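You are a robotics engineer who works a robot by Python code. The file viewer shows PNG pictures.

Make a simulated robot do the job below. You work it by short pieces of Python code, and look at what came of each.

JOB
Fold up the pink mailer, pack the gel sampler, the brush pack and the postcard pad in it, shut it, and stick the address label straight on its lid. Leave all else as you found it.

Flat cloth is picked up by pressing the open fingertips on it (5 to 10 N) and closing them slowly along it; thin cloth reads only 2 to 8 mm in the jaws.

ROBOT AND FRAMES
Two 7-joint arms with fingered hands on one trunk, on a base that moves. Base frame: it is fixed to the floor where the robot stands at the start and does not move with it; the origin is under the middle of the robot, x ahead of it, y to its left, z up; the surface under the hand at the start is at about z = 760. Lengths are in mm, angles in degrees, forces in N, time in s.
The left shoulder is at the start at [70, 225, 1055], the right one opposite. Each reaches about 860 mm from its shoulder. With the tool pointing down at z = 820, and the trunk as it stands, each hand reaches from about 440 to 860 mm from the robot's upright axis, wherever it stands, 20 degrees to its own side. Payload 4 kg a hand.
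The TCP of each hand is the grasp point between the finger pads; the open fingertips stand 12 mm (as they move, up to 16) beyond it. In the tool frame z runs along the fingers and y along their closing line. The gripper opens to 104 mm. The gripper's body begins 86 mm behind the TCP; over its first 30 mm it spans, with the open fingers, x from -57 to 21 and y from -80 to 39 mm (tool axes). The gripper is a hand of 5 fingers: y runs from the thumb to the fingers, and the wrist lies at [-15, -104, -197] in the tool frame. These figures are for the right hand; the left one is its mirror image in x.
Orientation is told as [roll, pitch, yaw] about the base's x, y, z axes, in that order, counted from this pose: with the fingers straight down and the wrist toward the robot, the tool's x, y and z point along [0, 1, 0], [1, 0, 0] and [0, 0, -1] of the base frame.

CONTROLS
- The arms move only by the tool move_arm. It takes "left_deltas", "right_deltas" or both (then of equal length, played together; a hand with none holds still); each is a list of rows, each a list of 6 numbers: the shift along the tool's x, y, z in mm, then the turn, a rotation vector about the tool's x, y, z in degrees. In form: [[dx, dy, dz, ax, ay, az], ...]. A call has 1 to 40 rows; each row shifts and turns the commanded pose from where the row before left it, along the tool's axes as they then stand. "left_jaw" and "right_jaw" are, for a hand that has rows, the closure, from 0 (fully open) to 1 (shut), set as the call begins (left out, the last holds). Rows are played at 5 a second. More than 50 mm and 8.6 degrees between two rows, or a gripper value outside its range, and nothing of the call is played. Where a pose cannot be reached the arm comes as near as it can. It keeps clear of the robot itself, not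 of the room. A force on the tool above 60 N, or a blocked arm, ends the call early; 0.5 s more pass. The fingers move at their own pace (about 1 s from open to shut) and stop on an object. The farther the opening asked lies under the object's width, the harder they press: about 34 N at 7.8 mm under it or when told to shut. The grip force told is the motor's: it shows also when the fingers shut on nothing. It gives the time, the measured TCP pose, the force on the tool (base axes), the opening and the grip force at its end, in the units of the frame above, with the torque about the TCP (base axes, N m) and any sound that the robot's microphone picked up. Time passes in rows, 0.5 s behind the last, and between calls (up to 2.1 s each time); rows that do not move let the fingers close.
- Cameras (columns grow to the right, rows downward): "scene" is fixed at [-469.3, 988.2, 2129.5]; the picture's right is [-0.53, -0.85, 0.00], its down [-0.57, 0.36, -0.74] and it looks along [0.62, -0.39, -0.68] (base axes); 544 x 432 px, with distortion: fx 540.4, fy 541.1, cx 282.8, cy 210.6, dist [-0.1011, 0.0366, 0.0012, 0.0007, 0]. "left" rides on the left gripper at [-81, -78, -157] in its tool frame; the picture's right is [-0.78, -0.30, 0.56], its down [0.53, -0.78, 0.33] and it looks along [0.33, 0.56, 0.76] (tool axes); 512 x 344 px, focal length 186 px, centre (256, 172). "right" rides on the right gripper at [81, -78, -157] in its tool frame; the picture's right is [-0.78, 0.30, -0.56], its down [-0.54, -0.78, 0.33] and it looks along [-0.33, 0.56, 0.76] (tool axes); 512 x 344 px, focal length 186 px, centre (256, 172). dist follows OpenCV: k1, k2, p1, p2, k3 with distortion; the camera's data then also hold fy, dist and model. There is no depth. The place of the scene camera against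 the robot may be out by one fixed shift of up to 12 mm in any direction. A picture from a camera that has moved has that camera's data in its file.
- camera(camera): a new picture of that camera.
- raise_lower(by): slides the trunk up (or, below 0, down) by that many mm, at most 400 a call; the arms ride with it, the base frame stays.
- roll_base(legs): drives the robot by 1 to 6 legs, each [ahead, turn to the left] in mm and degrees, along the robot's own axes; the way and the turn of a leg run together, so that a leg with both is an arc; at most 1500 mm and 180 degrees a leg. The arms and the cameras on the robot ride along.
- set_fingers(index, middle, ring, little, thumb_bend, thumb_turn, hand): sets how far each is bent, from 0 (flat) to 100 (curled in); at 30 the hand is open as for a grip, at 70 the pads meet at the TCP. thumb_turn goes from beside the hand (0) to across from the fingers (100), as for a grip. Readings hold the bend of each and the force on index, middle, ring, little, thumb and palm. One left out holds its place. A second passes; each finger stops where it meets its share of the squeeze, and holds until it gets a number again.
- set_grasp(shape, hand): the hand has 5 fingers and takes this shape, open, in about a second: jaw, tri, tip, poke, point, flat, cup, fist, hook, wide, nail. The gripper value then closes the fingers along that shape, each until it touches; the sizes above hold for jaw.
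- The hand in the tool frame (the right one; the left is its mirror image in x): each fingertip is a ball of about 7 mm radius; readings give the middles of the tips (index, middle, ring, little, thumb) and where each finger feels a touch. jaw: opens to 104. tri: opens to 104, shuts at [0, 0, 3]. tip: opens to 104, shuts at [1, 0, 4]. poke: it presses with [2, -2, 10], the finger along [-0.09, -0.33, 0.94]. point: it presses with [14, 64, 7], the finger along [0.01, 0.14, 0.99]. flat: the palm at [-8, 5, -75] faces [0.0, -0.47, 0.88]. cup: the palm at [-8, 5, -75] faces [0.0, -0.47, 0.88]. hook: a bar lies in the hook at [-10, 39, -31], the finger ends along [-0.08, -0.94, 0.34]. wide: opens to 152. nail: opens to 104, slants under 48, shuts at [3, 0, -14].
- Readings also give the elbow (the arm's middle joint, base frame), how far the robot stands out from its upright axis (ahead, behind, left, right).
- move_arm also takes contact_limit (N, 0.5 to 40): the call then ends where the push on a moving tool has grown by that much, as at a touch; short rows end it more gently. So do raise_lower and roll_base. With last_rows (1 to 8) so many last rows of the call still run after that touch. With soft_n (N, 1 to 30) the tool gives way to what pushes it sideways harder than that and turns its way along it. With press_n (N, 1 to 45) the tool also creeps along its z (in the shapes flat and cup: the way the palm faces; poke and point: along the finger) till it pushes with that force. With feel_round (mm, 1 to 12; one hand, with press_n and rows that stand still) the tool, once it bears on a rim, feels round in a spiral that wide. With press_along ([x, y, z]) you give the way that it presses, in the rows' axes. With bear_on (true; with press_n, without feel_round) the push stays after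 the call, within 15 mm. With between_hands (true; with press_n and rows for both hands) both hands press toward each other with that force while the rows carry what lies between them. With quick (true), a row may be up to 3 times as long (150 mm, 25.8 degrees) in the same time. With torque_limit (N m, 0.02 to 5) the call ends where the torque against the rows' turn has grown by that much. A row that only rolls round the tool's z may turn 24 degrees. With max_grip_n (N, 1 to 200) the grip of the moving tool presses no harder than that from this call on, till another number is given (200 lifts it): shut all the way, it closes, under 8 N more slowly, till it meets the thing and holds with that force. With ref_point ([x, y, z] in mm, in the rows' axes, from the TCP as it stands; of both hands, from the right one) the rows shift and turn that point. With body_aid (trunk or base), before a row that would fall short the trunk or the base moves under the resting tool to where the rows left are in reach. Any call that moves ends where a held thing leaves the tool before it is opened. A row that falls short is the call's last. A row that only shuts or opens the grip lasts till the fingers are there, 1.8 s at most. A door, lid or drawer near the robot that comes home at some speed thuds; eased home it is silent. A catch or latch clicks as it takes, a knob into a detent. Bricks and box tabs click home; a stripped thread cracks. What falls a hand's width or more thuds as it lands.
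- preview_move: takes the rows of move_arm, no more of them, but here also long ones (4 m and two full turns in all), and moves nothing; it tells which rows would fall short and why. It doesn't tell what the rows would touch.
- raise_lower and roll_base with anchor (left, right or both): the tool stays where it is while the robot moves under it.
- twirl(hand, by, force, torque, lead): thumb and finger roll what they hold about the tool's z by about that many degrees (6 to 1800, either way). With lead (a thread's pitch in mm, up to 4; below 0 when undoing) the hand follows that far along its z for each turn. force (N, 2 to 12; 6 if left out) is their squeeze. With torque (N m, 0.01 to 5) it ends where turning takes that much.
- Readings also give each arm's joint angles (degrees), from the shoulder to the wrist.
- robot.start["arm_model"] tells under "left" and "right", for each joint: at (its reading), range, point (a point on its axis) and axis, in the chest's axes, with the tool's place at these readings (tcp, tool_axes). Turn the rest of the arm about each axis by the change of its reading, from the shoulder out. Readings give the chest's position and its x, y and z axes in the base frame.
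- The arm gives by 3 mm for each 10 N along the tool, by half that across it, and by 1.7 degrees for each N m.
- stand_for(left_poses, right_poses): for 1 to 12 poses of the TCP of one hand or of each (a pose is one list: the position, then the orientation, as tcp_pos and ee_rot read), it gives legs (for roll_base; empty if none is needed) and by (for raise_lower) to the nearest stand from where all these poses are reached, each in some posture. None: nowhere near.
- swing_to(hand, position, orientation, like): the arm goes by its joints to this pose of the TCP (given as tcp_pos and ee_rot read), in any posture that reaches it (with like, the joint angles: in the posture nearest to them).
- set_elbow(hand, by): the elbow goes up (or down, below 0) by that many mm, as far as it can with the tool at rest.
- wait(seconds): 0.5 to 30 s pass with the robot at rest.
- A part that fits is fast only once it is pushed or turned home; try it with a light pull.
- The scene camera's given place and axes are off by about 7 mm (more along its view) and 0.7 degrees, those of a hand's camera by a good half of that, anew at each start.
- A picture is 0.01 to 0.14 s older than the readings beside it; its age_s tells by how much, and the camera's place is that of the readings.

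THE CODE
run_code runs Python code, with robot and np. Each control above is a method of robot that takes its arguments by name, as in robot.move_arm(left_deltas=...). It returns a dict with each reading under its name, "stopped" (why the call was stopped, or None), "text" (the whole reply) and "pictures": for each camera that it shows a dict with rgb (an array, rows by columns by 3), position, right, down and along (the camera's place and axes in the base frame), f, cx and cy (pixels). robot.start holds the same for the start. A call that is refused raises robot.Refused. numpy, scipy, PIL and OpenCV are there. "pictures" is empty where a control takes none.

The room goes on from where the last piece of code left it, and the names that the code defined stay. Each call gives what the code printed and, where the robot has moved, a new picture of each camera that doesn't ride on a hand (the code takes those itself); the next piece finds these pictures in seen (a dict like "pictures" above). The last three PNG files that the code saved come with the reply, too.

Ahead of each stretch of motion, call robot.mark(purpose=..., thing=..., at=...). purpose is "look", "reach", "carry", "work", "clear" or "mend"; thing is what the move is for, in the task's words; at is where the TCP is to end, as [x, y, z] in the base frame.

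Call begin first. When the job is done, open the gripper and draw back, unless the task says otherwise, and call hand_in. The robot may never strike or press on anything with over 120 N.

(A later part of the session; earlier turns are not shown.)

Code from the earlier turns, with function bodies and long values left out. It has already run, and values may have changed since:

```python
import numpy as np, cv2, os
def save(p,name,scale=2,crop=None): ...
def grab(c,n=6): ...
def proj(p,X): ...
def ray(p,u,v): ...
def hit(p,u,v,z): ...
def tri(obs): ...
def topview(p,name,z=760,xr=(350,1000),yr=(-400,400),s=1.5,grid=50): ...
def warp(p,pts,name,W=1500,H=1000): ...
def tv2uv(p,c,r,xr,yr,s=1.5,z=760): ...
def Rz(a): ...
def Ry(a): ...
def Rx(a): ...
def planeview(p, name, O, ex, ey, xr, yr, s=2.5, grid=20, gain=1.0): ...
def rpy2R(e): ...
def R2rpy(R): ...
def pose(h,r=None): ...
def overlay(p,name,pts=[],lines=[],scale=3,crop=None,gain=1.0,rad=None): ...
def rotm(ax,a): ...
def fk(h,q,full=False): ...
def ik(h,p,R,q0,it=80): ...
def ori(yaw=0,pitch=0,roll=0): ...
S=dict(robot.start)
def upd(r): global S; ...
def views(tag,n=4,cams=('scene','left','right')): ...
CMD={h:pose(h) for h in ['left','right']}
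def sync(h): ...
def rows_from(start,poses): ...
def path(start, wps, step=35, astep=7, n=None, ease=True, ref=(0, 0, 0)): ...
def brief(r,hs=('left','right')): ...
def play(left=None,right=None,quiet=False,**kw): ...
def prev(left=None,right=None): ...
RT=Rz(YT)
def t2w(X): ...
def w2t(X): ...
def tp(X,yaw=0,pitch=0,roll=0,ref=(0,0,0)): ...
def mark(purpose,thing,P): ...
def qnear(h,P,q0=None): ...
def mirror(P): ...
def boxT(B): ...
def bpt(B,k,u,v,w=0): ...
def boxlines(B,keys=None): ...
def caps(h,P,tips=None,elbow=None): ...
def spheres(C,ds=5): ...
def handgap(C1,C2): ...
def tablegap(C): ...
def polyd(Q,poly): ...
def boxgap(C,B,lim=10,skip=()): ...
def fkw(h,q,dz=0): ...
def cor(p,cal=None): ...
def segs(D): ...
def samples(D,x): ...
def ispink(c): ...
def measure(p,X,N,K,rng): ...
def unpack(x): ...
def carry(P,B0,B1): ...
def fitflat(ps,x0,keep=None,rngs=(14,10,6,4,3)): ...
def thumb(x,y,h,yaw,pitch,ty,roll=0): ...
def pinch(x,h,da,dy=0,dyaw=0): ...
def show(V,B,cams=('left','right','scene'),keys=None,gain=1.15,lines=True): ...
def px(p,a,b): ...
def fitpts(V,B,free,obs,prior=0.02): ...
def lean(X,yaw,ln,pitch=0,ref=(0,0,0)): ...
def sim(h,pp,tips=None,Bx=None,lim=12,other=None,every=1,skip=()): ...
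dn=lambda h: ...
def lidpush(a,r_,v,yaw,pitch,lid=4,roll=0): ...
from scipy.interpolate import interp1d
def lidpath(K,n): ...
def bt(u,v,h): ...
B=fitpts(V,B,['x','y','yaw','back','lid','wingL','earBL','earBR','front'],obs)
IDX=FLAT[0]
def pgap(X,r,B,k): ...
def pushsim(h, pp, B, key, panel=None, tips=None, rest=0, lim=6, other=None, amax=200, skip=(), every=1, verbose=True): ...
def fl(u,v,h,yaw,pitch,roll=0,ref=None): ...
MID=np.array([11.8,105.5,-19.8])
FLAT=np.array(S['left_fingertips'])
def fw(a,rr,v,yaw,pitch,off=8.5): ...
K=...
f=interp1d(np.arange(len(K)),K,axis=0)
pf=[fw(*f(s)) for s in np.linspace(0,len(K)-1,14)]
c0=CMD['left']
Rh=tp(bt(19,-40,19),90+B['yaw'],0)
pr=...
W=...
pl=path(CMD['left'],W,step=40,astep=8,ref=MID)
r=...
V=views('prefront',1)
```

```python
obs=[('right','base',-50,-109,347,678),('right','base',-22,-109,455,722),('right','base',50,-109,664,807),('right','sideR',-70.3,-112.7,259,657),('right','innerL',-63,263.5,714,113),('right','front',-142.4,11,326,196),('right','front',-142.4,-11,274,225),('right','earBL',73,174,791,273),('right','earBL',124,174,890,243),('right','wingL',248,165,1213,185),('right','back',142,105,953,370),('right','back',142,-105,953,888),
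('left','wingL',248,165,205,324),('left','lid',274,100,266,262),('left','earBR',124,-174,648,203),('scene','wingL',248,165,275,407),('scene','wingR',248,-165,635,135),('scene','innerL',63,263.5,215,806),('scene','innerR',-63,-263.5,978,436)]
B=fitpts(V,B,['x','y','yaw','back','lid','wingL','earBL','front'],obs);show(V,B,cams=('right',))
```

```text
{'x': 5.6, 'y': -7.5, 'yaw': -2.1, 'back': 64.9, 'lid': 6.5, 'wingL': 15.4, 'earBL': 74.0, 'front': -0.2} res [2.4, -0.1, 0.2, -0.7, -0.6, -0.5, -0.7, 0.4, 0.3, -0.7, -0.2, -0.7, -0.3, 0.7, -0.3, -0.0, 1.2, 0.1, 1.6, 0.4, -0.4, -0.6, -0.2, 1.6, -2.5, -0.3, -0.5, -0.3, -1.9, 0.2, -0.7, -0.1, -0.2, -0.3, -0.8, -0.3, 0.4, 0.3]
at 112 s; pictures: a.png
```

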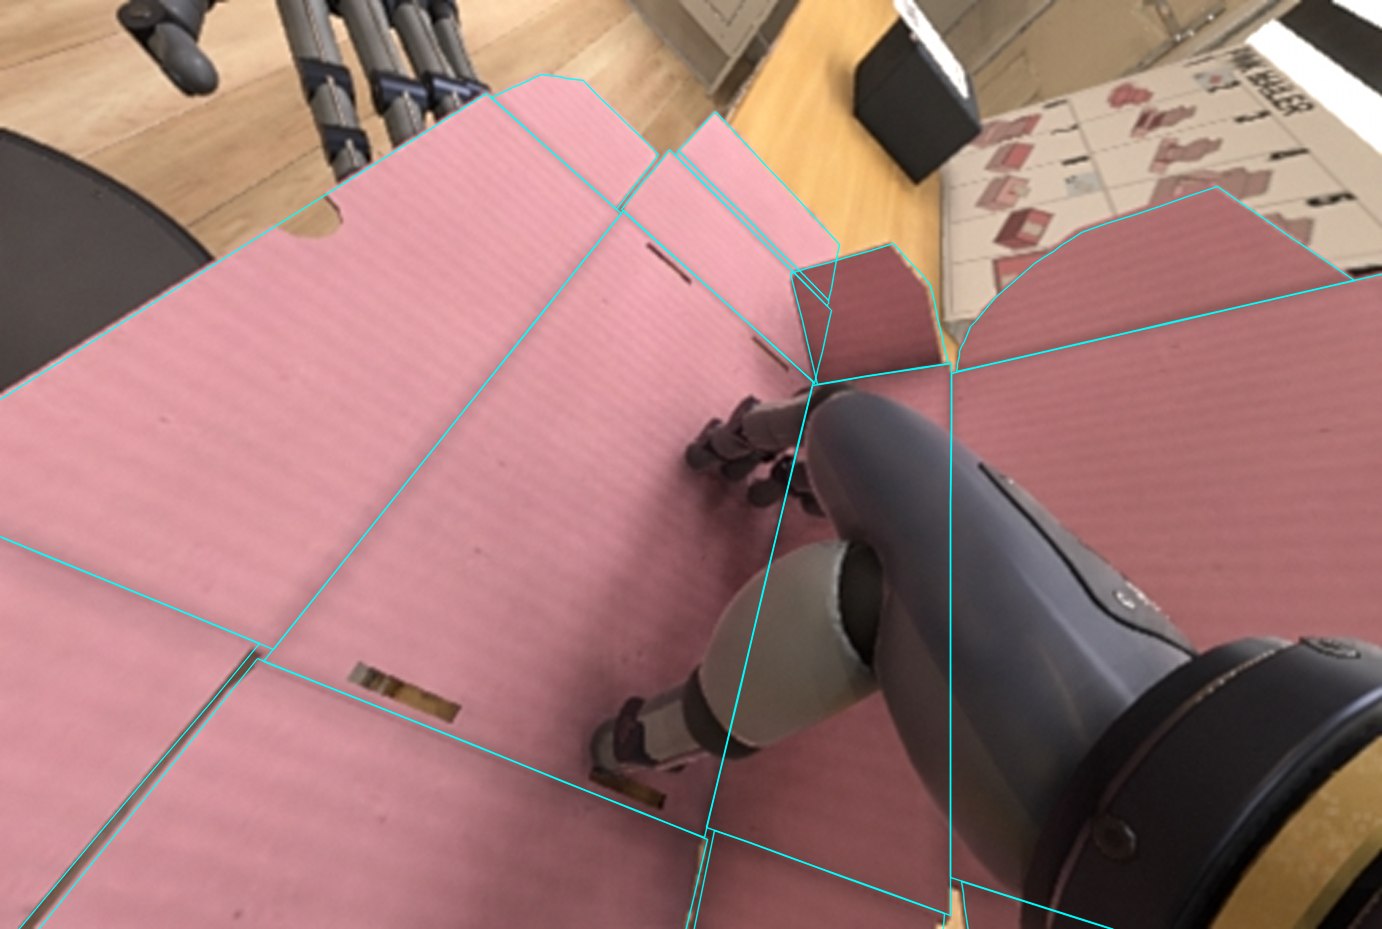

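```python
K=np.array([(2,58,54,-42,-34),(25,56,54,-42,-33),(55,56,54,-41,-27),(90,56,54,-39,-17),(118,55,54,-35,-7),(146,53,54,-31,3)],float)
f=interp1d(np.arange(len(K)),K,axis=0);pf=[fw(*f(s)) for s in np.linspace(0,len(K)-1,14)]
prev(left=pf)
mark('work','pink mailer front wall',pf[-1])
r=play(left=pf+[pf[-1]])
B.update(front=140);V=views('front140',1);show(V,B)
```

```text
preview 14 rows: every row is in reach
left fingertips at the last pose, as now bent (base frame): [[603.0, -46.0, 805.0], [618.0, -26.0, 801.0], [615.0, -5.0, 806.0], [598.0, 22.0, 817.0], [534.0, -67.0, 827.0]]
t 115.4 stopped None
  left tcp [511.3 -13.1 791.9] T [-119.7   92.4   31.6] err [0.9 0.2 5.5] 1.2 F [-3.3  1.6  3.5] w 60.5 ff [0.0, 5.3, 0.0, 0.1, 0.1, 0.0] q [2, 14, -25, 134, 14, -94, 4]
  right tcp [ 694.6 -105.9  774. ] T [ 27.9 -50.4  13.7] err [ 1.3  1.7 -5.3] 1.8 F [ 2.6  1.6 30.3] w 90.4 ff [0.0, 16.9, 0.0, 0.1, 13.2, 0.1] q [41, 22, -41, 85, 71, -79, -52]
   left_touch [None, [12.6, 112.3, -17.3], None, None, None]
   right_still pressing with 30
   right_touch [None, [-7.5, 52.1, 11.9], None, None, [2.0, -58.3, 9.8]]
   left joints allow a turn about the tool's z of [230.0, -60.0]
at 115 s; pictures: scene, a.png, b.png, c.png
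```

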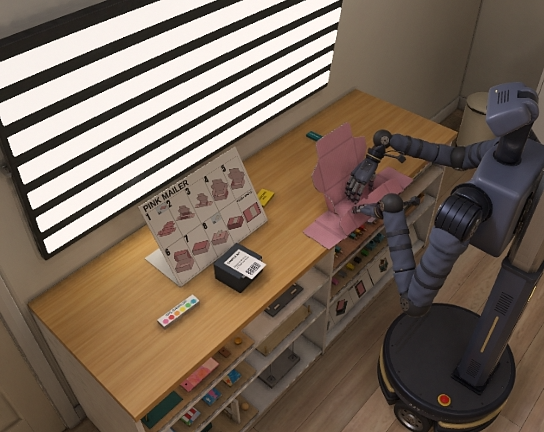

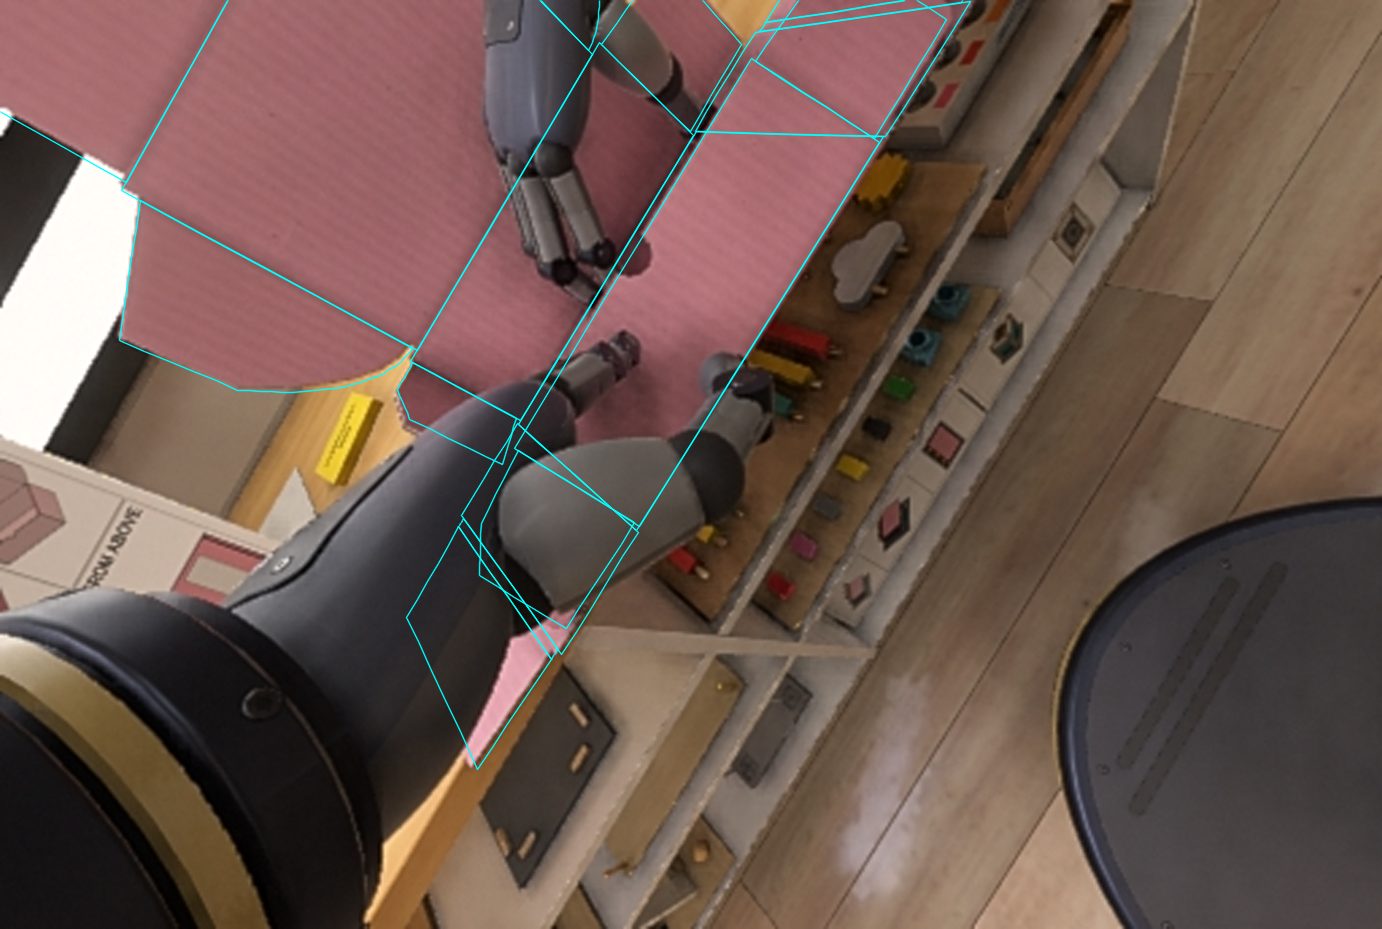

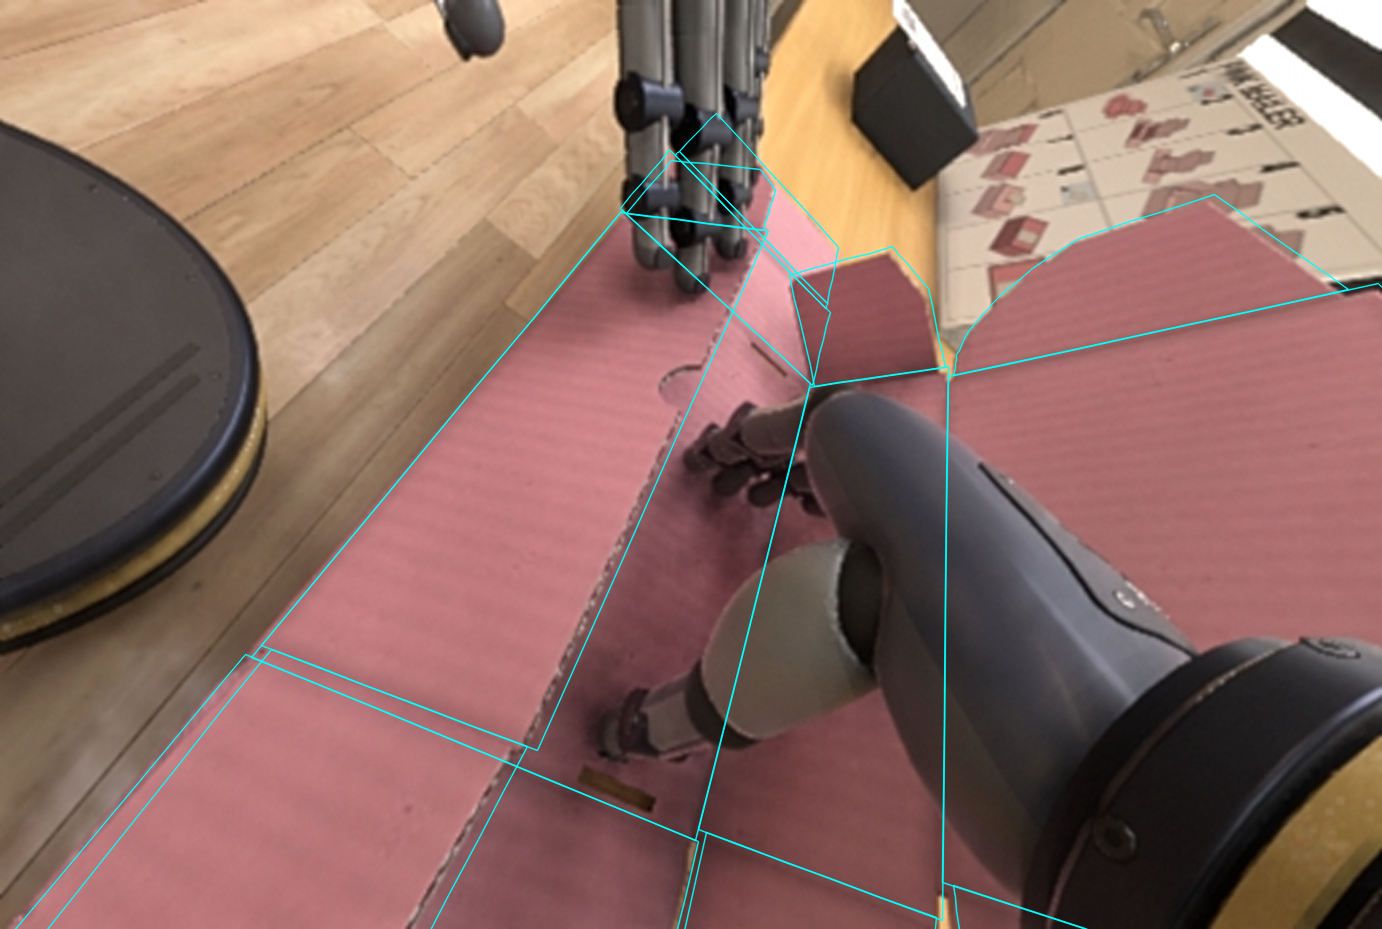

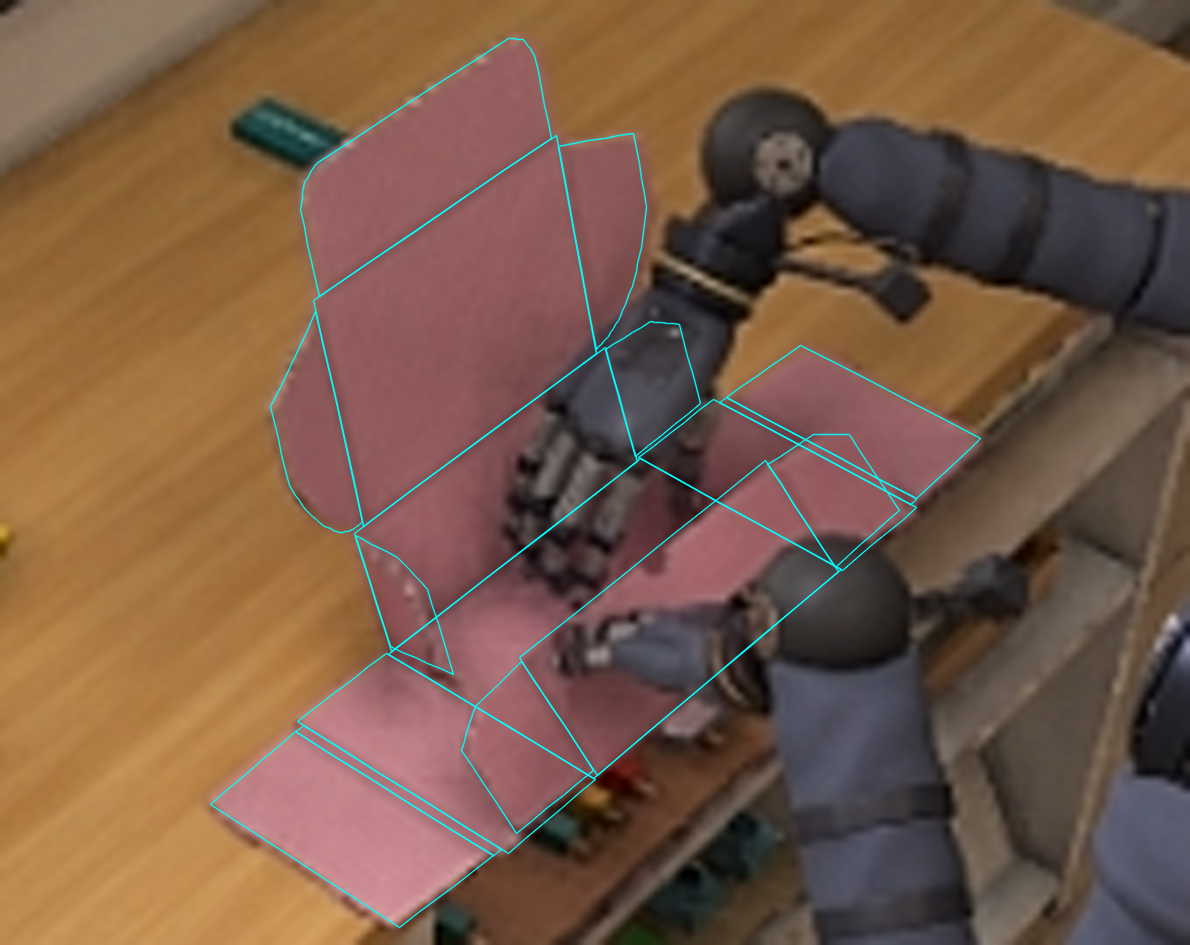

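```python
pf=[fw(a,53,54,-31,4) for a in (151,156,161,166)]
mark('work','pink mailer front wall',pf[-1])
r=play(left=pf,contact_limit=6)
B.update(front=148);V=views('front150',1);show(V,B,cams=('right',))
```

```text
t 116.5 stopped stopped in row 3 (left hand): the force on the tool changed by as much as was asked; the commanded pose now lies on the row's line, as far along as the tool got
  left tcp [513.  -10.8 794.1] T [-117.4   94.1   33.8] err [-7.4  2.2 21.2] 1.6 F [-4.1  1.1  2. ] w 60.5 ff [0.0, 5.4, 0.1, 0.0, 0.0, 0.1] q [3, 13, -25, 134, 14, -96, 4]
  right tcp [ 694.9 -106.1  774. ] T [ 28.2 -50.7  13.7] err [ 1.5  1.4 -5.3] 1.7 F [ 3.7 -0.3 29.6] w 92.0 ff [0.0, 16.2, 0.1, 0.0, 14.0, 0.0] q [41, 22, -41, 85, 71, -79, -53]
   left_touch [None, [12.6, 112.2, -15.2], None, None, None]
   right_still pressing with 30
   right_touch [None, [-7.8, 53.1, 11.7], None, None, [1.4, -57.5, 9.8]]
   left joints allow a turn about the tool's z of [230.0, -60.0]
   stopped in row 3 (left hand) the force on the tool changed by as much as was asked; the commanded pose now lies on the row's line, as far along as the tool got
at 116 s; pictures: scene, a.png
```

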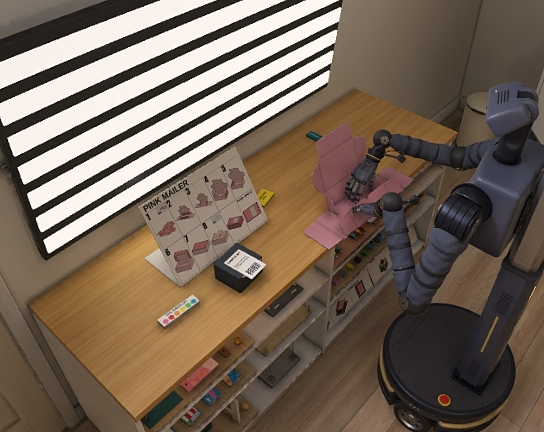

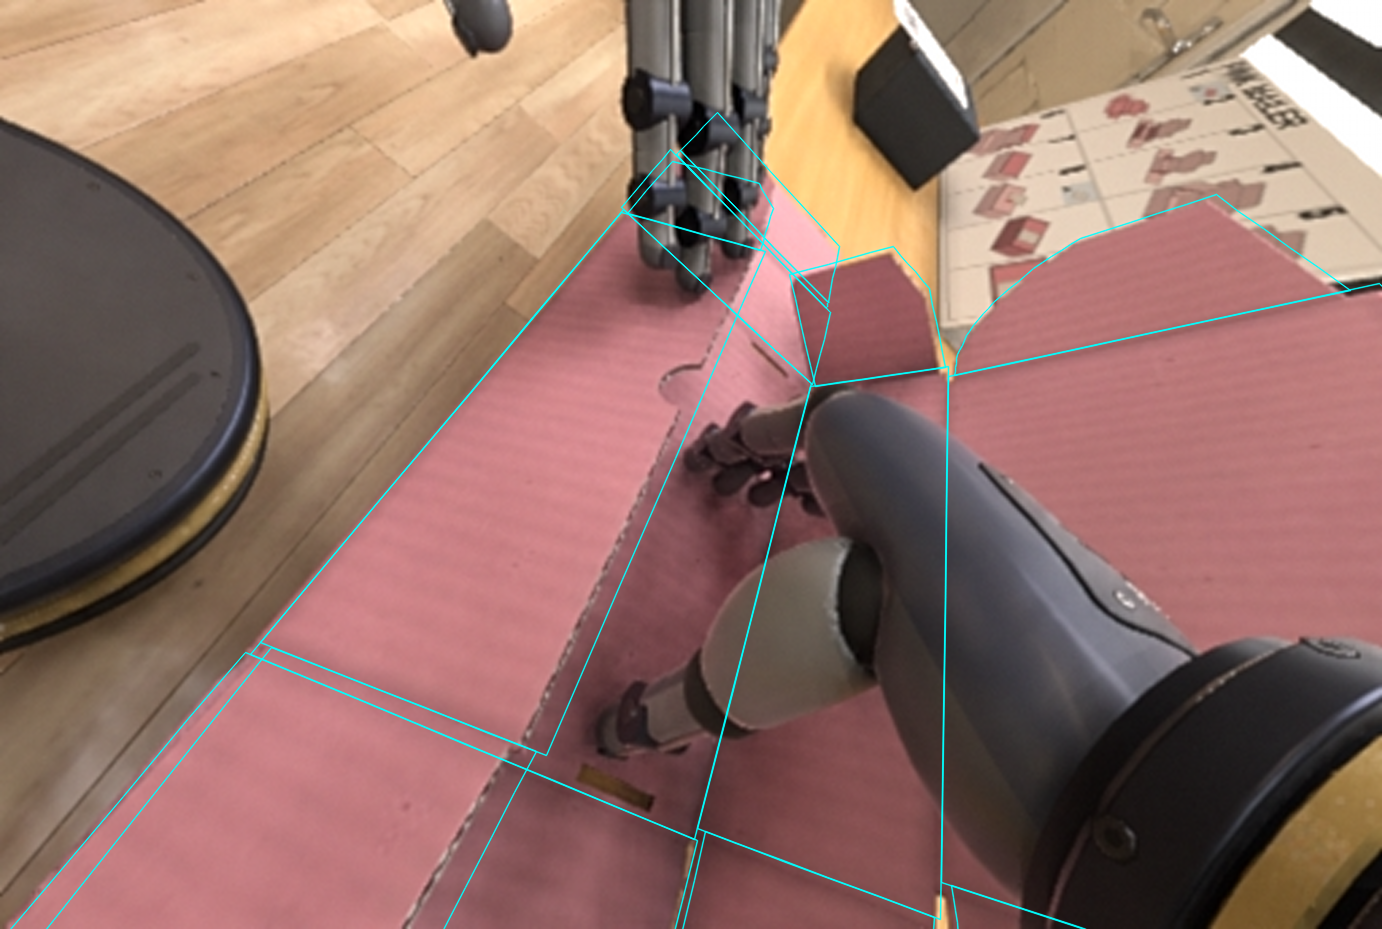

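```python
B.update(front=76,x=6.5,y=-8);FLAT=np.array(S['left_fingertips']);IDX=FLAT[0];print(FLAT.tolist())
pa=[fw(a,rr,v,y,p) for a,rr,v,y,p in [(128,54,55,-33,0),(110,54,58,-37,-6),(90,53,64,-42,-11),(70,50,76,-48,-14),(56,47,92,-54,-15)]]
W=[fl(-140,118,25,-62,-15),fl(-100,132,24,-68,-15),fl(-66,130,24,-75,-15),fl(-44,110,24,-78,-15),fl(-36,80,24,-78,-15)]
pl=pa+path(pa[-1],W,step=18,astep=6,ref=IDX)
prev(left=pl);_=pushsim('left',pl[3:],B,'earFL',tips=FLAT,rest=0,other=caps('right',pose('right')))
```

```text
[[-11.4, 95.1, -23.1], [7.4, 103.1, -16.0], [33.1, 97.5, -23.4], [54.7, 73.3, -32.0], [-50.1, 31.9, -40.0]]
preview 19 rows: every row is in reach
left fingertips at the last pose, as now bent (base frame): [[606.0, -5.0, 777.0], [627.0, -5.0, 772.0], [646.0, 12.0, 778.0], [653.0, 45.0, 779.0], [542.0, 35.0, 780.0]]
0 earFL 200 f2 [-117  124] d-6 | [-21  35 -12 136  42 -55 -18] e0 tab 54.6 f2 front/f2:-2.9 hands 118.2 f1 f0p
1 earFL 0 f3 [-110  145] d4 | [-21  44 -11 131  56 -47 -28] e0 tab 50.6 f3 front/f2:5.5 hands 133.8 f1 f0
2 earFL 0 f3 [-108  151] d7 | [-21  47 -11 130  61 -45 -31] e0 tab 50.8 f3  hands 140.3 f1 f0
3 earFL 0 f3 [-104  160] d10 | [-21  51 -11 128  69 -43 -37] e0 tab 49.8 f3  hands 150.1 f1 f0
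4 earFL 0 f3 [-101  168] d9 | [-18  55 -13 124  79 -42 -46] e0 tab 45.9 f3  hands 156.4 f2 f0
5 earFL 0 f3 [-98 174] d2 | [-15  56 -13 121  84 -44 -51] e0 tab 39.2 f3  hands 157.1 f2 f0
6 earFL 11 f3 [-94 177] d1 | [-11  55 -15 117  88 -47 -55] e0 tab 27.9 f3  hands 150.9 f1 f0
7 earFL 30 f2 [-90 147] d1 | [ -5  54 -17 114  90 -51 -57] e0 tab 20.2 f3  hands 141.9 f1 f0
8 earFL 45 f2 [-87 152] d0 | [  0  52 -19 110  91 -55 -60] e0 tab 17.9 f2  hands 134 f1 f0
9 earFL 57 f1 [-84 131] d0 | [  5  50 -21 106  93 -59 -63] e0 tab 15.8 f1  hands 126.2 f1 f0
10 earFL 74 f1 [-81 138] d0 | [ 10  48 -23 101  94 -62 -65] e0 tab 12 f1  hands 117.9 f1 f0
11 earFL 89 f1 [-78 146] d0 | [ 14  46 -25  98  93 -65 -66] e0 tab 12 f1  hands 106.5 f1 f0
12 earFL 104 f1 [-75 155] d0 | [ 17  44 -27  95  93 -66 -67] e0 tab 12 f1  hands 91.4 f1 f0
13 earFL 121 f0 [-83 144] d0 | [ 19  42 -28  94  91 -66 -66] e0 tab 12 f1 earBL/f3:2 hands 77 f1 f0
14 earFL 134 f0 [-83 152] d0 | [ 20  41 -30  95  90 -65 -64] e0 tab 12 f1 earBL/f3:-7 hands 63.8 f1 f0
15 earFL 140 f0 [-82 157] d0 | [ 21  40 -31  95  89 -65 -63] e0 tab 12 f1 earBL/f3:-7.5 hands 57.1 f1 f0
at 116 s; pictures: scene
```

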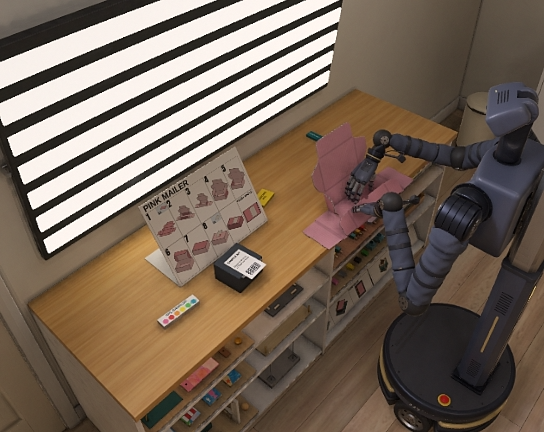

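```python
W=[fl(-140,120,29,-60,-14),fl(-100,133,29,-62,-14),fl(-66,131,29,-63,-14),fl(-45,110,29,-61,-14),fl(-37,80,29,-59,-14)]
pl=pa+path(pa[-1],W,step=19,astep=6,ref=IDX)
c0=CMD['left'];CMD['left']=pl[4];o=pushsim('left',pl[5:],B,'earFL',tips=FLAT,rest=0,every=2);CMD['left']=c0
mark('work','pink mailer ear',pl[-1])
r=play(left=pl+[pl[-1]])
B.update(earFL=135,front=70);V=views('earFL',1);show(V,B)
```

```text
0 earFL 0 f3 [-109  151] d7 | [-23  42  -7 131  60 -50 -34] e0 tab 52 f3  
2 earFL 0 f3 [-105  171] d10 | [-22  49  -6 126  74 -48 -44] e0 tab 49.7 f3  
4 earFL 9 f2 [-99 149] d0 | [-15  51  -8 121  80 -50 -48] e0 tab 32.6 f3  
6 earFL 45 f2 [-91 160] d0 | [ -6  50 -13 115  82 -54 -50] e0 tab 22.7 f2  
8 earFL 80 f1 [-83 149] d1 | [  1  47 -17 111  81 -56 -49] e0 tab 16.8 f1  
10 earFL 122 f0 [-88 144] d0 | [  5  44 -21 111  74 -55 -42] e0 tab 16.8 f1  
12 earFL 140 f0 [-87 157] d0 | [  6  42 -24 112  69 -54 -37] e0 tab 16.8 f1 earBL/f3:1.1 
t 121.5 stopped None
  left tcp [549.3  64.1 738.5] T [-60.6 154.9 -21.8] err [-1.   0.3 -5.4] 1.8 F [-0.1  0.8  0.4] w 61.0 ff [0.8, 0.0, 0.1, 0.0, 0.1, 0.1] q [6, 39, -22, 111, 68, -57, -38]
  right tcp [ 695.1 -104.8  773.9] T [ 28.7 -49.5  13.6] err [ 2.1  2.6 -5.4] 1.6 F [ 2.   0.  30.9] w 91.3 ff [0.2, 14.0, 0.1, 0.0, 17.1, 0.1] q [41, 22, -41, 85, 71, -80, -53]
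   left_touch [[-15.0, 101.3, -23.6], None, None, None, None]
   right_still pressing with 30
   right_touch [None, [-7.0, 54.5, 11.5], None, None, [2.9, -58.4, 9.9]]
   left joints allow a turn about the tool's z of [180.0, -100.0]
at 122 s; pictures: scene, a.png, b.png, c.png
```

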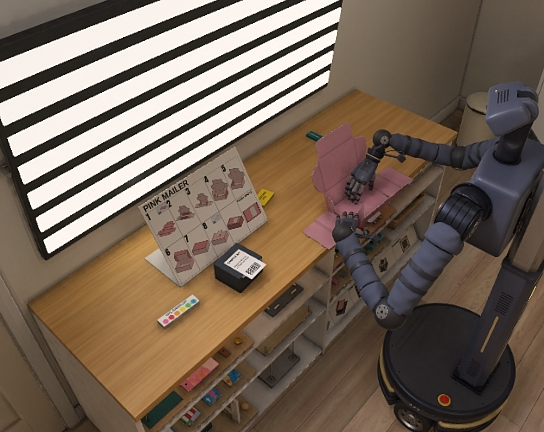

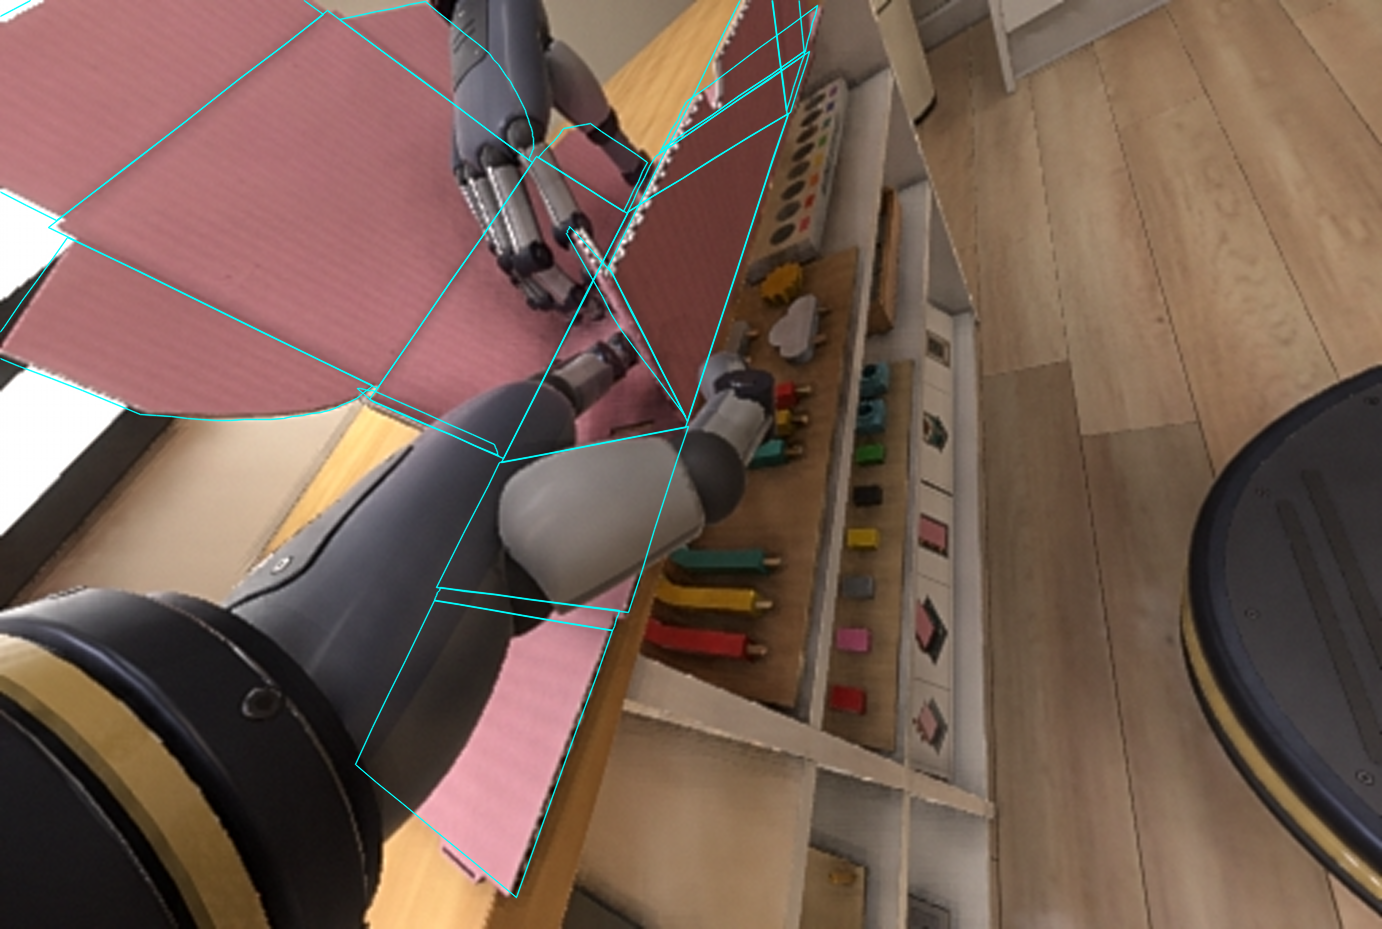

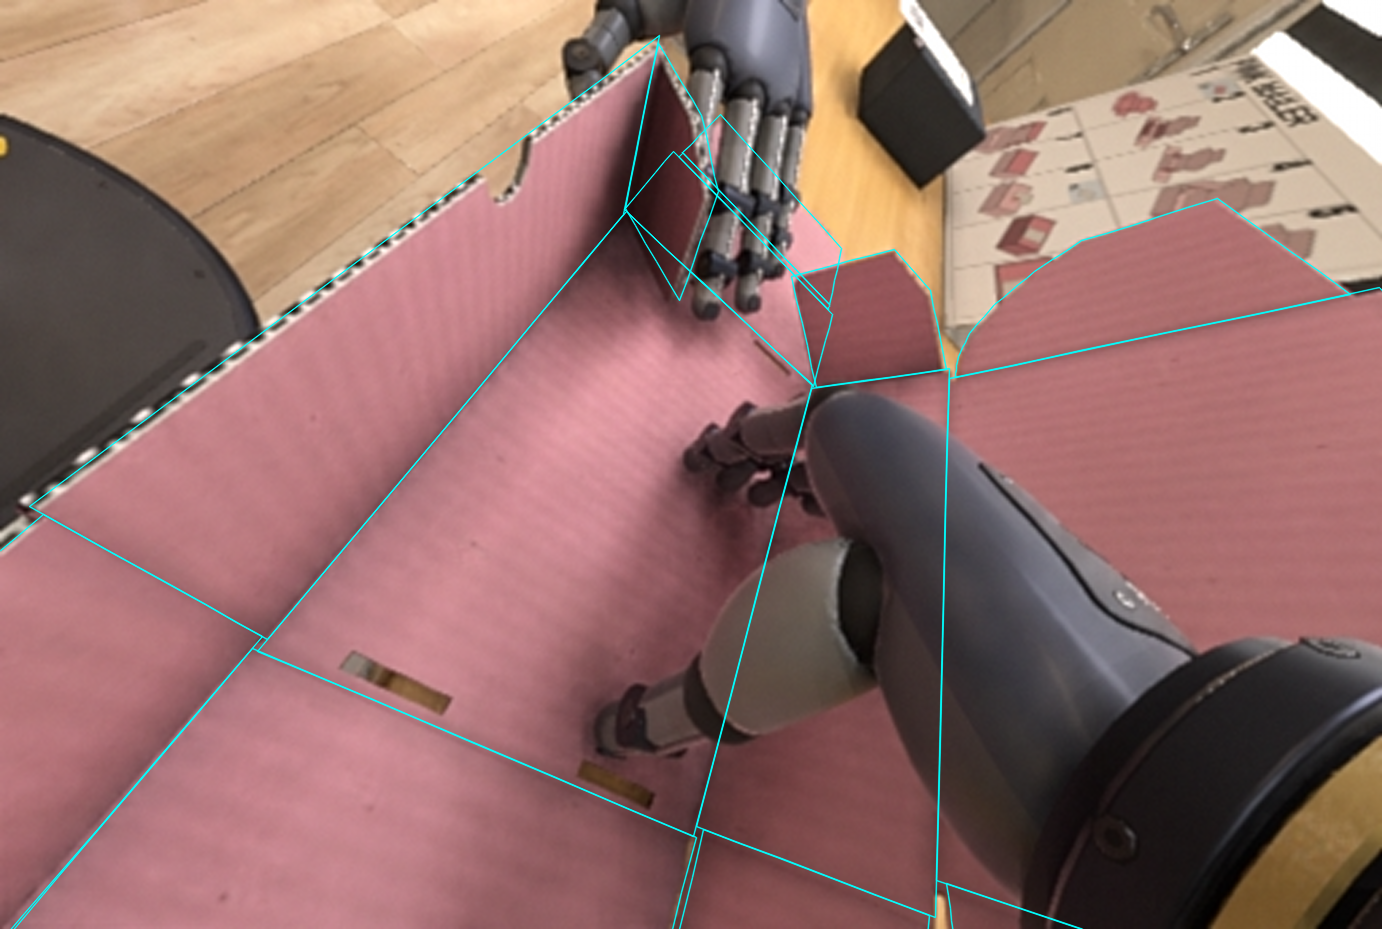

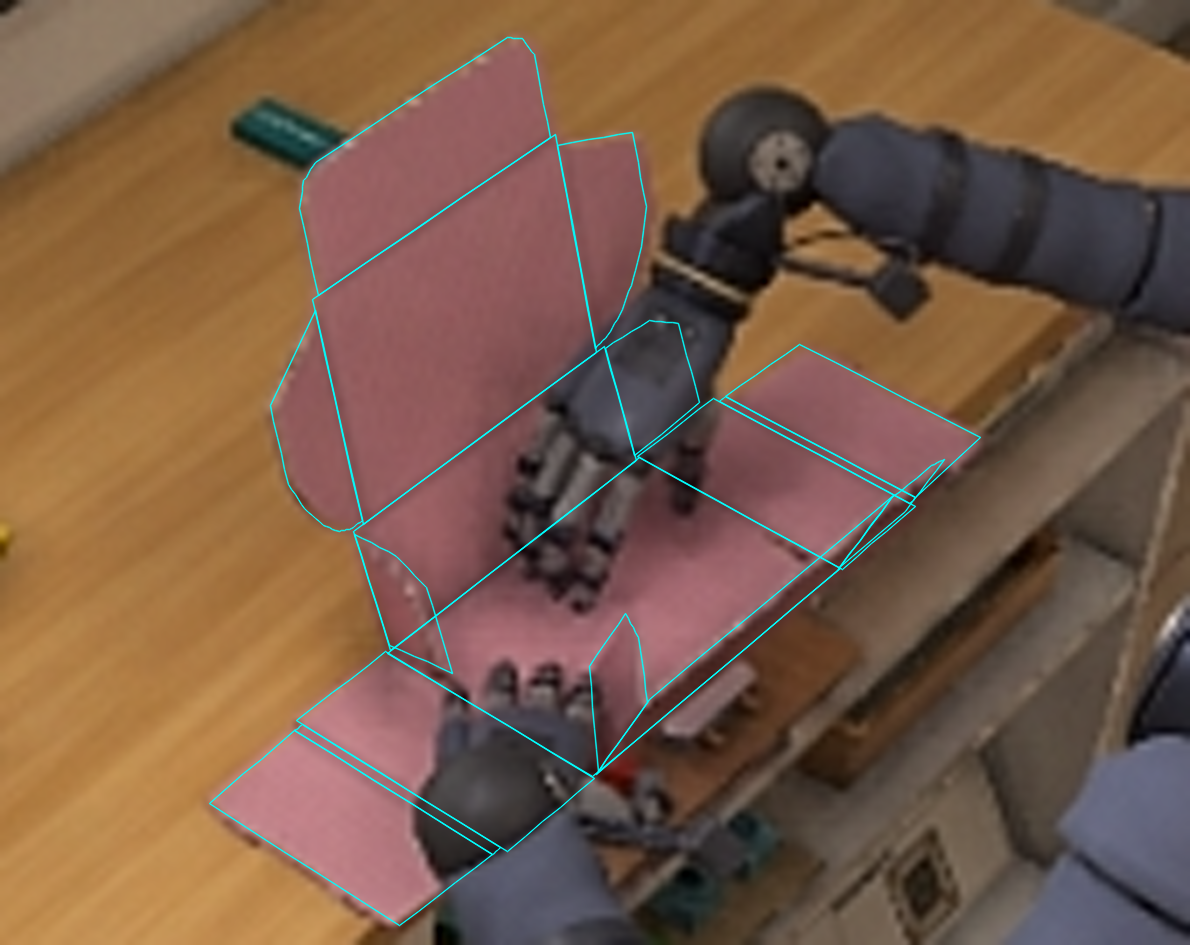

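```python
sync('left');FLAT=np.array(S['left_fingertips']);IDX=FLAT[0];MID=FLAT[1];print(FLAT.tolist())
B.update(earFL=75,front=70,x=6,y=-7.5)
W=[fl(-52,122,33,-62,-14),fl(-35,160,45,-70,-16),fl(55,166,52,-84,-18),fl(112,150,54,-90,-19),fl(112,103,54,-92,-19),fl(79,100,54,-94,-19)]
p1=path(CMD['left'],W,step=30,astep=7,ref=IDX)
prev(left=p1);o=pushsim('left',p1[3:],B,'back',tips=FLAT,rest=65,every=1,amax=100,lim=8)
W2=[fl(92,150,52,-88,-19),fl(20,178,52,-72,-20),fl(-90,170,52,-52,-22),fl(-128,90,52,-42,-24,ref=MID),fl(-84,62,52,-40,-24,ref=MID)]
p2=path(p1[-1],W2,step=40,astep=8,ref=IDX)
B.update(back=76);c0=CMD['left'];CMD['left']=p1[-1];o=pushsim('left',p2,B,'front',tips=FLAT,rest=70,amax=100,lim=8);CMD['left']=c0
```

```text
[[-11.4, 95.1, -23.1], [9.3, 103.7, -17.3], [33.1, 97.5, -23.4], [54.7, 73.3, -32.0], [-50.1, 31.9, -40.0]]
preview 15 rows: left hand would fall short: row 12 (row 12: joint 4 at its end (1 is at the shoulder); short by 21.0 mm and 1.0 degrees; another posture of the arm reaches the last pose; with body_aid the robot looks for a place from which the rows are in reach)
left fingertips at the last pose, as now bent (base frame): [[712.0, 44.0, 814.0], [733.0, 38.0, 811.0], [755.0, 50.0, 816.0], [771.0, 80.0, 815.0], [661.0, 100.0, 810.0]]
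0 back 65 f2 [ 79 168] d90 | [  8  47 -17 101  92 -63 -61] e0 tab 32.6 f1  
1 back 65 f2 [ 87 176] d88 | [ 13  46 -18  94  95 -68 -67] e0 tab 36.1 f1  
2 back 65 f2 [ 97 179] d79 | [ 20  44 -20  86  97 -73 -72] e0 tab 38.3 f1  
3 back 65 f1 [ 97 165] d66 | [ 28  40 -24  77  98 -77 -77] e0 tab 39.9 f1  
4 back 65 f1 [108 162] d50 | [ 37  36 -27  65  98 -82 -83] e0 tab 41 thumb  
5 back 65 f1 [119 156] d38 | [ 44  31 -31  53  98 -85 -89] e0 tab 41.6 thumb  
6 back 65 f1 [131 147] d33 | [ 53  25 -34  36  97 -88 -97] e0 tab 42.2 thumb  
7 back 65 f0 [133 151] d35 | [  65   16  -35   10   94  -91 -110] e4 tab 42.3 thumb  
8 back 65 f0 [136 131] d20 | [  63   16  -35   17   93  -90 -107] e9 tab 42.2 thumb  
9 back 65 f0 [136 110] d7 | [  66   12  -35   10   92  -89 -109] e3 tab 42.2 thumb earBL/f0:7.8 
10 back 74 f0 [126  98] d0 | [  59   16  -34   25   93  -90 -102] e0 tab 42.2 thumb earBL/f0:1.2 
11 back 90 f0 [121 100] d1 | [ 55  19 -35  35  94 -90 -98] e0 tab 42.2 thumb earBL/f0:2.5 
0 front 70 thumb [-73 184] d139 | [ 55  20 -34  33  94 -90 -99] e0 tab 41.5 thumb back/f0:-0.3 earBL/f0:-1.1 
1 front 70 thumb [-71 210] d156 | [  55   22  -33   31   95  -90 -100] e0 tab 40.3 thumb  
2 front 70 thumb [-74 216] d151 | [ 48  28 -31  45  97 -85 -92] e0 tab 39.9 thumb  
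3 front 70 thumb [-85 223] d134 | [ 37  35 -28  64  99 -78 -83] e0 tab 39.5 thumb  
4 front 70 f0 [-84 177] d117 | [ 25  42 -23  78 101 -71 -76] e0 tab 39.1 thumb  
5 front 70 f0 [-93 182] d100 | [ 14  47 -18  90 101 -64 -71] e0 tab 40.3 thumb  
6 front 70 f0 [-104  183] d81 | [  2  50 -13 100 100 -56 -66] e0 tab 42.5 f1  
7 front 70 f0 [-114  179] d65 | [-10  53  -7 109  98 -47 -62] e0 tab 42.6 f1  
8 front 70 f0 [-122  172] d54 | [-21  54  -3 117  93 -39 -56] e0 tab 44.9 f3  
9 front 70 f0 [-129  155] d40 | [-27  53  -3 123  85 -33 -49] e0 tab 49 f3  
10 front 70 f1 [-127  132] d19 | [-32  50  -5 129  69 -29 -37] e0 tab 62.8 f3  
11 front 70 f2 [-133  125] d18 | [-35  42  -7 134  53 -31 -29] e0 tab 77.5 f2  
12 front 70 f2 [-135  108] d17 | [-36  35  -9 136  44 -33 -26] e0 tab 81.6 f2  
13 front 76 f2 [-126   93] d0 | [-30  30 -12 134  39 -38 -23] e0 tab 64.4 f2  
14 front 94 f2 [-122   85] d0 | [-26  28 -14 133  37 -40 -21] e0 tab 55.2 f2
at 122 s; pictures: scene
```

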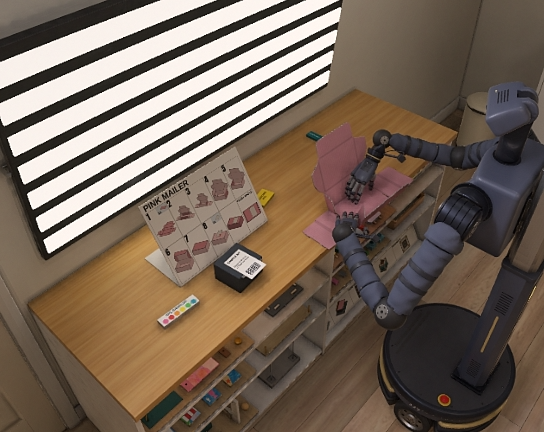

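```python
W=[fl(-52,122,33,-62,-14),fl(-35,160,45,-68,-16),fl(55,164,52,-76,-18),fl(110,140,54,-78,-19),fl(108,101,54,-81,-19),fl(77,100,54,-88,-19)]
p1=path(CMD['left'],W,step=36,astep=7,ref=IDX)
W2=[fl(92,140,52,-82,-19),fl(20,176,52,-70,-20),fl(-90,170,52,-52,-22),fl(-128,92,52,-42,-24,ref=MID),fl(-87,62,52,-40,-24,ref=MID)]
p2=path(p1[-1],W2,step=42,astep=8,ref=IDX)
W3=[fl(-122,100,45,-36,-26,ref=MID),fl(-112,160,5,-22,-32,ref=MID),fl(-95,172,-17,-16,-34,ref=MID),fl(-57,172,-17,-16,-34,ref=MID)]
p3=path(p2[-1],W3,step=36,astep=8,ref=MID)
r=prev(left=p1+p2);
c0=CMD['left'];CMD['left']=p2[-1];sim('left',p3,FLAT,dict(B,front=76),10);CMD['left']=c0
if 'every row' in r['text']:
    mark('work','pink mailer back wall',p1[-1]);r=play(left=p1)
    mark('work','pink mailer front wall',p2[-1]);r=play(left=p2)
    r=prev(left=p3)
    if 'every row' in r['text']: mark('reach','pink mailer side wall',p3[-1]);r=play(left=p3)
    B.update(back=76,front=76);V=views('nudged',1);show(V,B)
```

```text
preview 26 rows: every row is in reach
left fingertips at the last pose, as now bent (base frame): [[543.0, -50.0, 814.0], [561.0, -37.0, 813.0], [564.0, -11.0, 817.0], [549.0, 19.0, 814.0], [468.0, -59.0, 804.0]]
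0 [-162  117   -7] [-30  31 -14 134  35 -36 -19] e0 tab 63.1 f2 front/f2:-1.2 front/f1:7.9 earFL/f2:9.6 
1 [-181  133  -12] [-36  34 -11 135  36 -29 -19] e0 tab 74.1 f2  
2 [-185  149  -22] [-41  34 -10 133  35 -22 -19] e0 tab 73 f2  
3 [-181  167  -43] [-43  31  -9 128  34 -13 -19] e0 tab 62.8 f2  
4 [-175  181  -66] [-43  27  -9 123  33  -6 -20] e0 tab 54.5 f2  
5 [-157  183  -89] [-40  21  -9 116  31  -2 -21] e0 tab 37.9 f1  
6 [-134  183  -89] [-36  20  -9 115  31  -5 -20] e0 tab 15.4 f1 sideL/f1:9.8 innerL/f2:9.8 
7 [-120  181  -89] [-34  19  -9 114  30  -7 -20] e0 tab 1.1 f1 sideL/f1:9.7 sideL/f0:10 spineL/f2:8.9 innerL/f2:8.2 
t 124.4 stopped None
  left tcp [697.3 127.4 762.1] T [ 99.5 171.7   1.8] err [ 1.5 -0.4  0.6] 0.6 F [ 4.1 -1.2 -0.2] w 63.7 ff [5.0, 0.1, 0.0, 0.0, 0.1, 0.0] q [47, 22, -28, 50, 91, -85, -87]
  right tcp [ 695.  -105.6  772.5] T [ 28.4 -50.2  12.2] err [ 1.8  1.9 -6.8] 2.0 F [ 0.  -0.3 31. ] w 92.1 ff [0.0, 15.9, 0.0, 0.1, 15.4, 2.3] q [41, 22, -41, 85, 71, -79, -53]
   left_touch [[-11.7, 87.3, -30.0], None, None, None, None]
   right_still pressing with 30
   right_touch [None, [-6.6, 55.4, 12.1], None, None, [2.8, -58.9, 8.3]]
   left joints allow a turn about the tool's z of [30.0, -180.0]
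t 127.7 stopped None
  left tcp [478.2  -8.7 754.6] T [-150.   106.4   -5.7] err [ 0.  -3.   0.3] 0.4 F [-0.5  0.3  0.9] w 60.6 ff [0.1, 0.0, 0.6, 0.0, 0.0, 0.1] q [-28, 20, -9, 133, 40, -45, -30]
  right tcp [ 695.3 -105.9  772.3] T [ 28.6 -50.6  12. ] err [ 2.   1.5 -7. ] 1.6 F [ 3.1 -0.7 31. ] w 91.9 ff [0.0, 16.4, 0.0, 0.0, 14.4, 0.0] q [41, 22, -41, 85, 71, -79, -52]
   left_touch [None, None, [36.9, 104.7, -22.9], None, None]
   right_still pressing with 30
   right_touch [None, [-7.5, 55.1, 12.4], None, None, [4.1, -59.3, 8.7]]
   left joints allow a turn about the tool's z of [280.0, -30.0]
preview 8 rows: every row is in reach
left fingertips at the last pose, as now bent (base frame): [[550.0, 58.0, 744.0], [561.0, 78.0, 744.0], [553.0, 102.0, 746.0], [528.0, 123.0, 740.0], [488.0, 20.0, 723.0]]
t 129.9 stopped None
  left tcp [484.9  70.3 670.5] T [-120.3  179.9  -89.8] err [-0.1 -1.3 -0.5] 0.3 F [-0.4 -0.4  0.4] w 61.0 ff [0.0, 0.0, 0.0, 0.0, 0.0, 0.0] q [-35, 15, -7, 114, 46, -9, -39]
  right tcp [ 695.1 -105.6  772.4] T [ 28.5 -50.3  12.1] err [ 1.9  1.9 -6.9] 1.8 F [ 2.   0.  30.9] w 91.9 ff [0.0, 16.2, 0.0, 0.0, 14.1, 0.0] q [41, 22, -41, 85, 71, -79, -52]
   right_still pressing with 30
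   right_touch [None, [-6.3, 55.4, 12.1], None, None, [2.8, -60.0, 8.9]]
   left joints allow a turn about the tool's z of [60.0, -20.0]
at 130 s; pictures: scene, a.png, b.png, c.png
```

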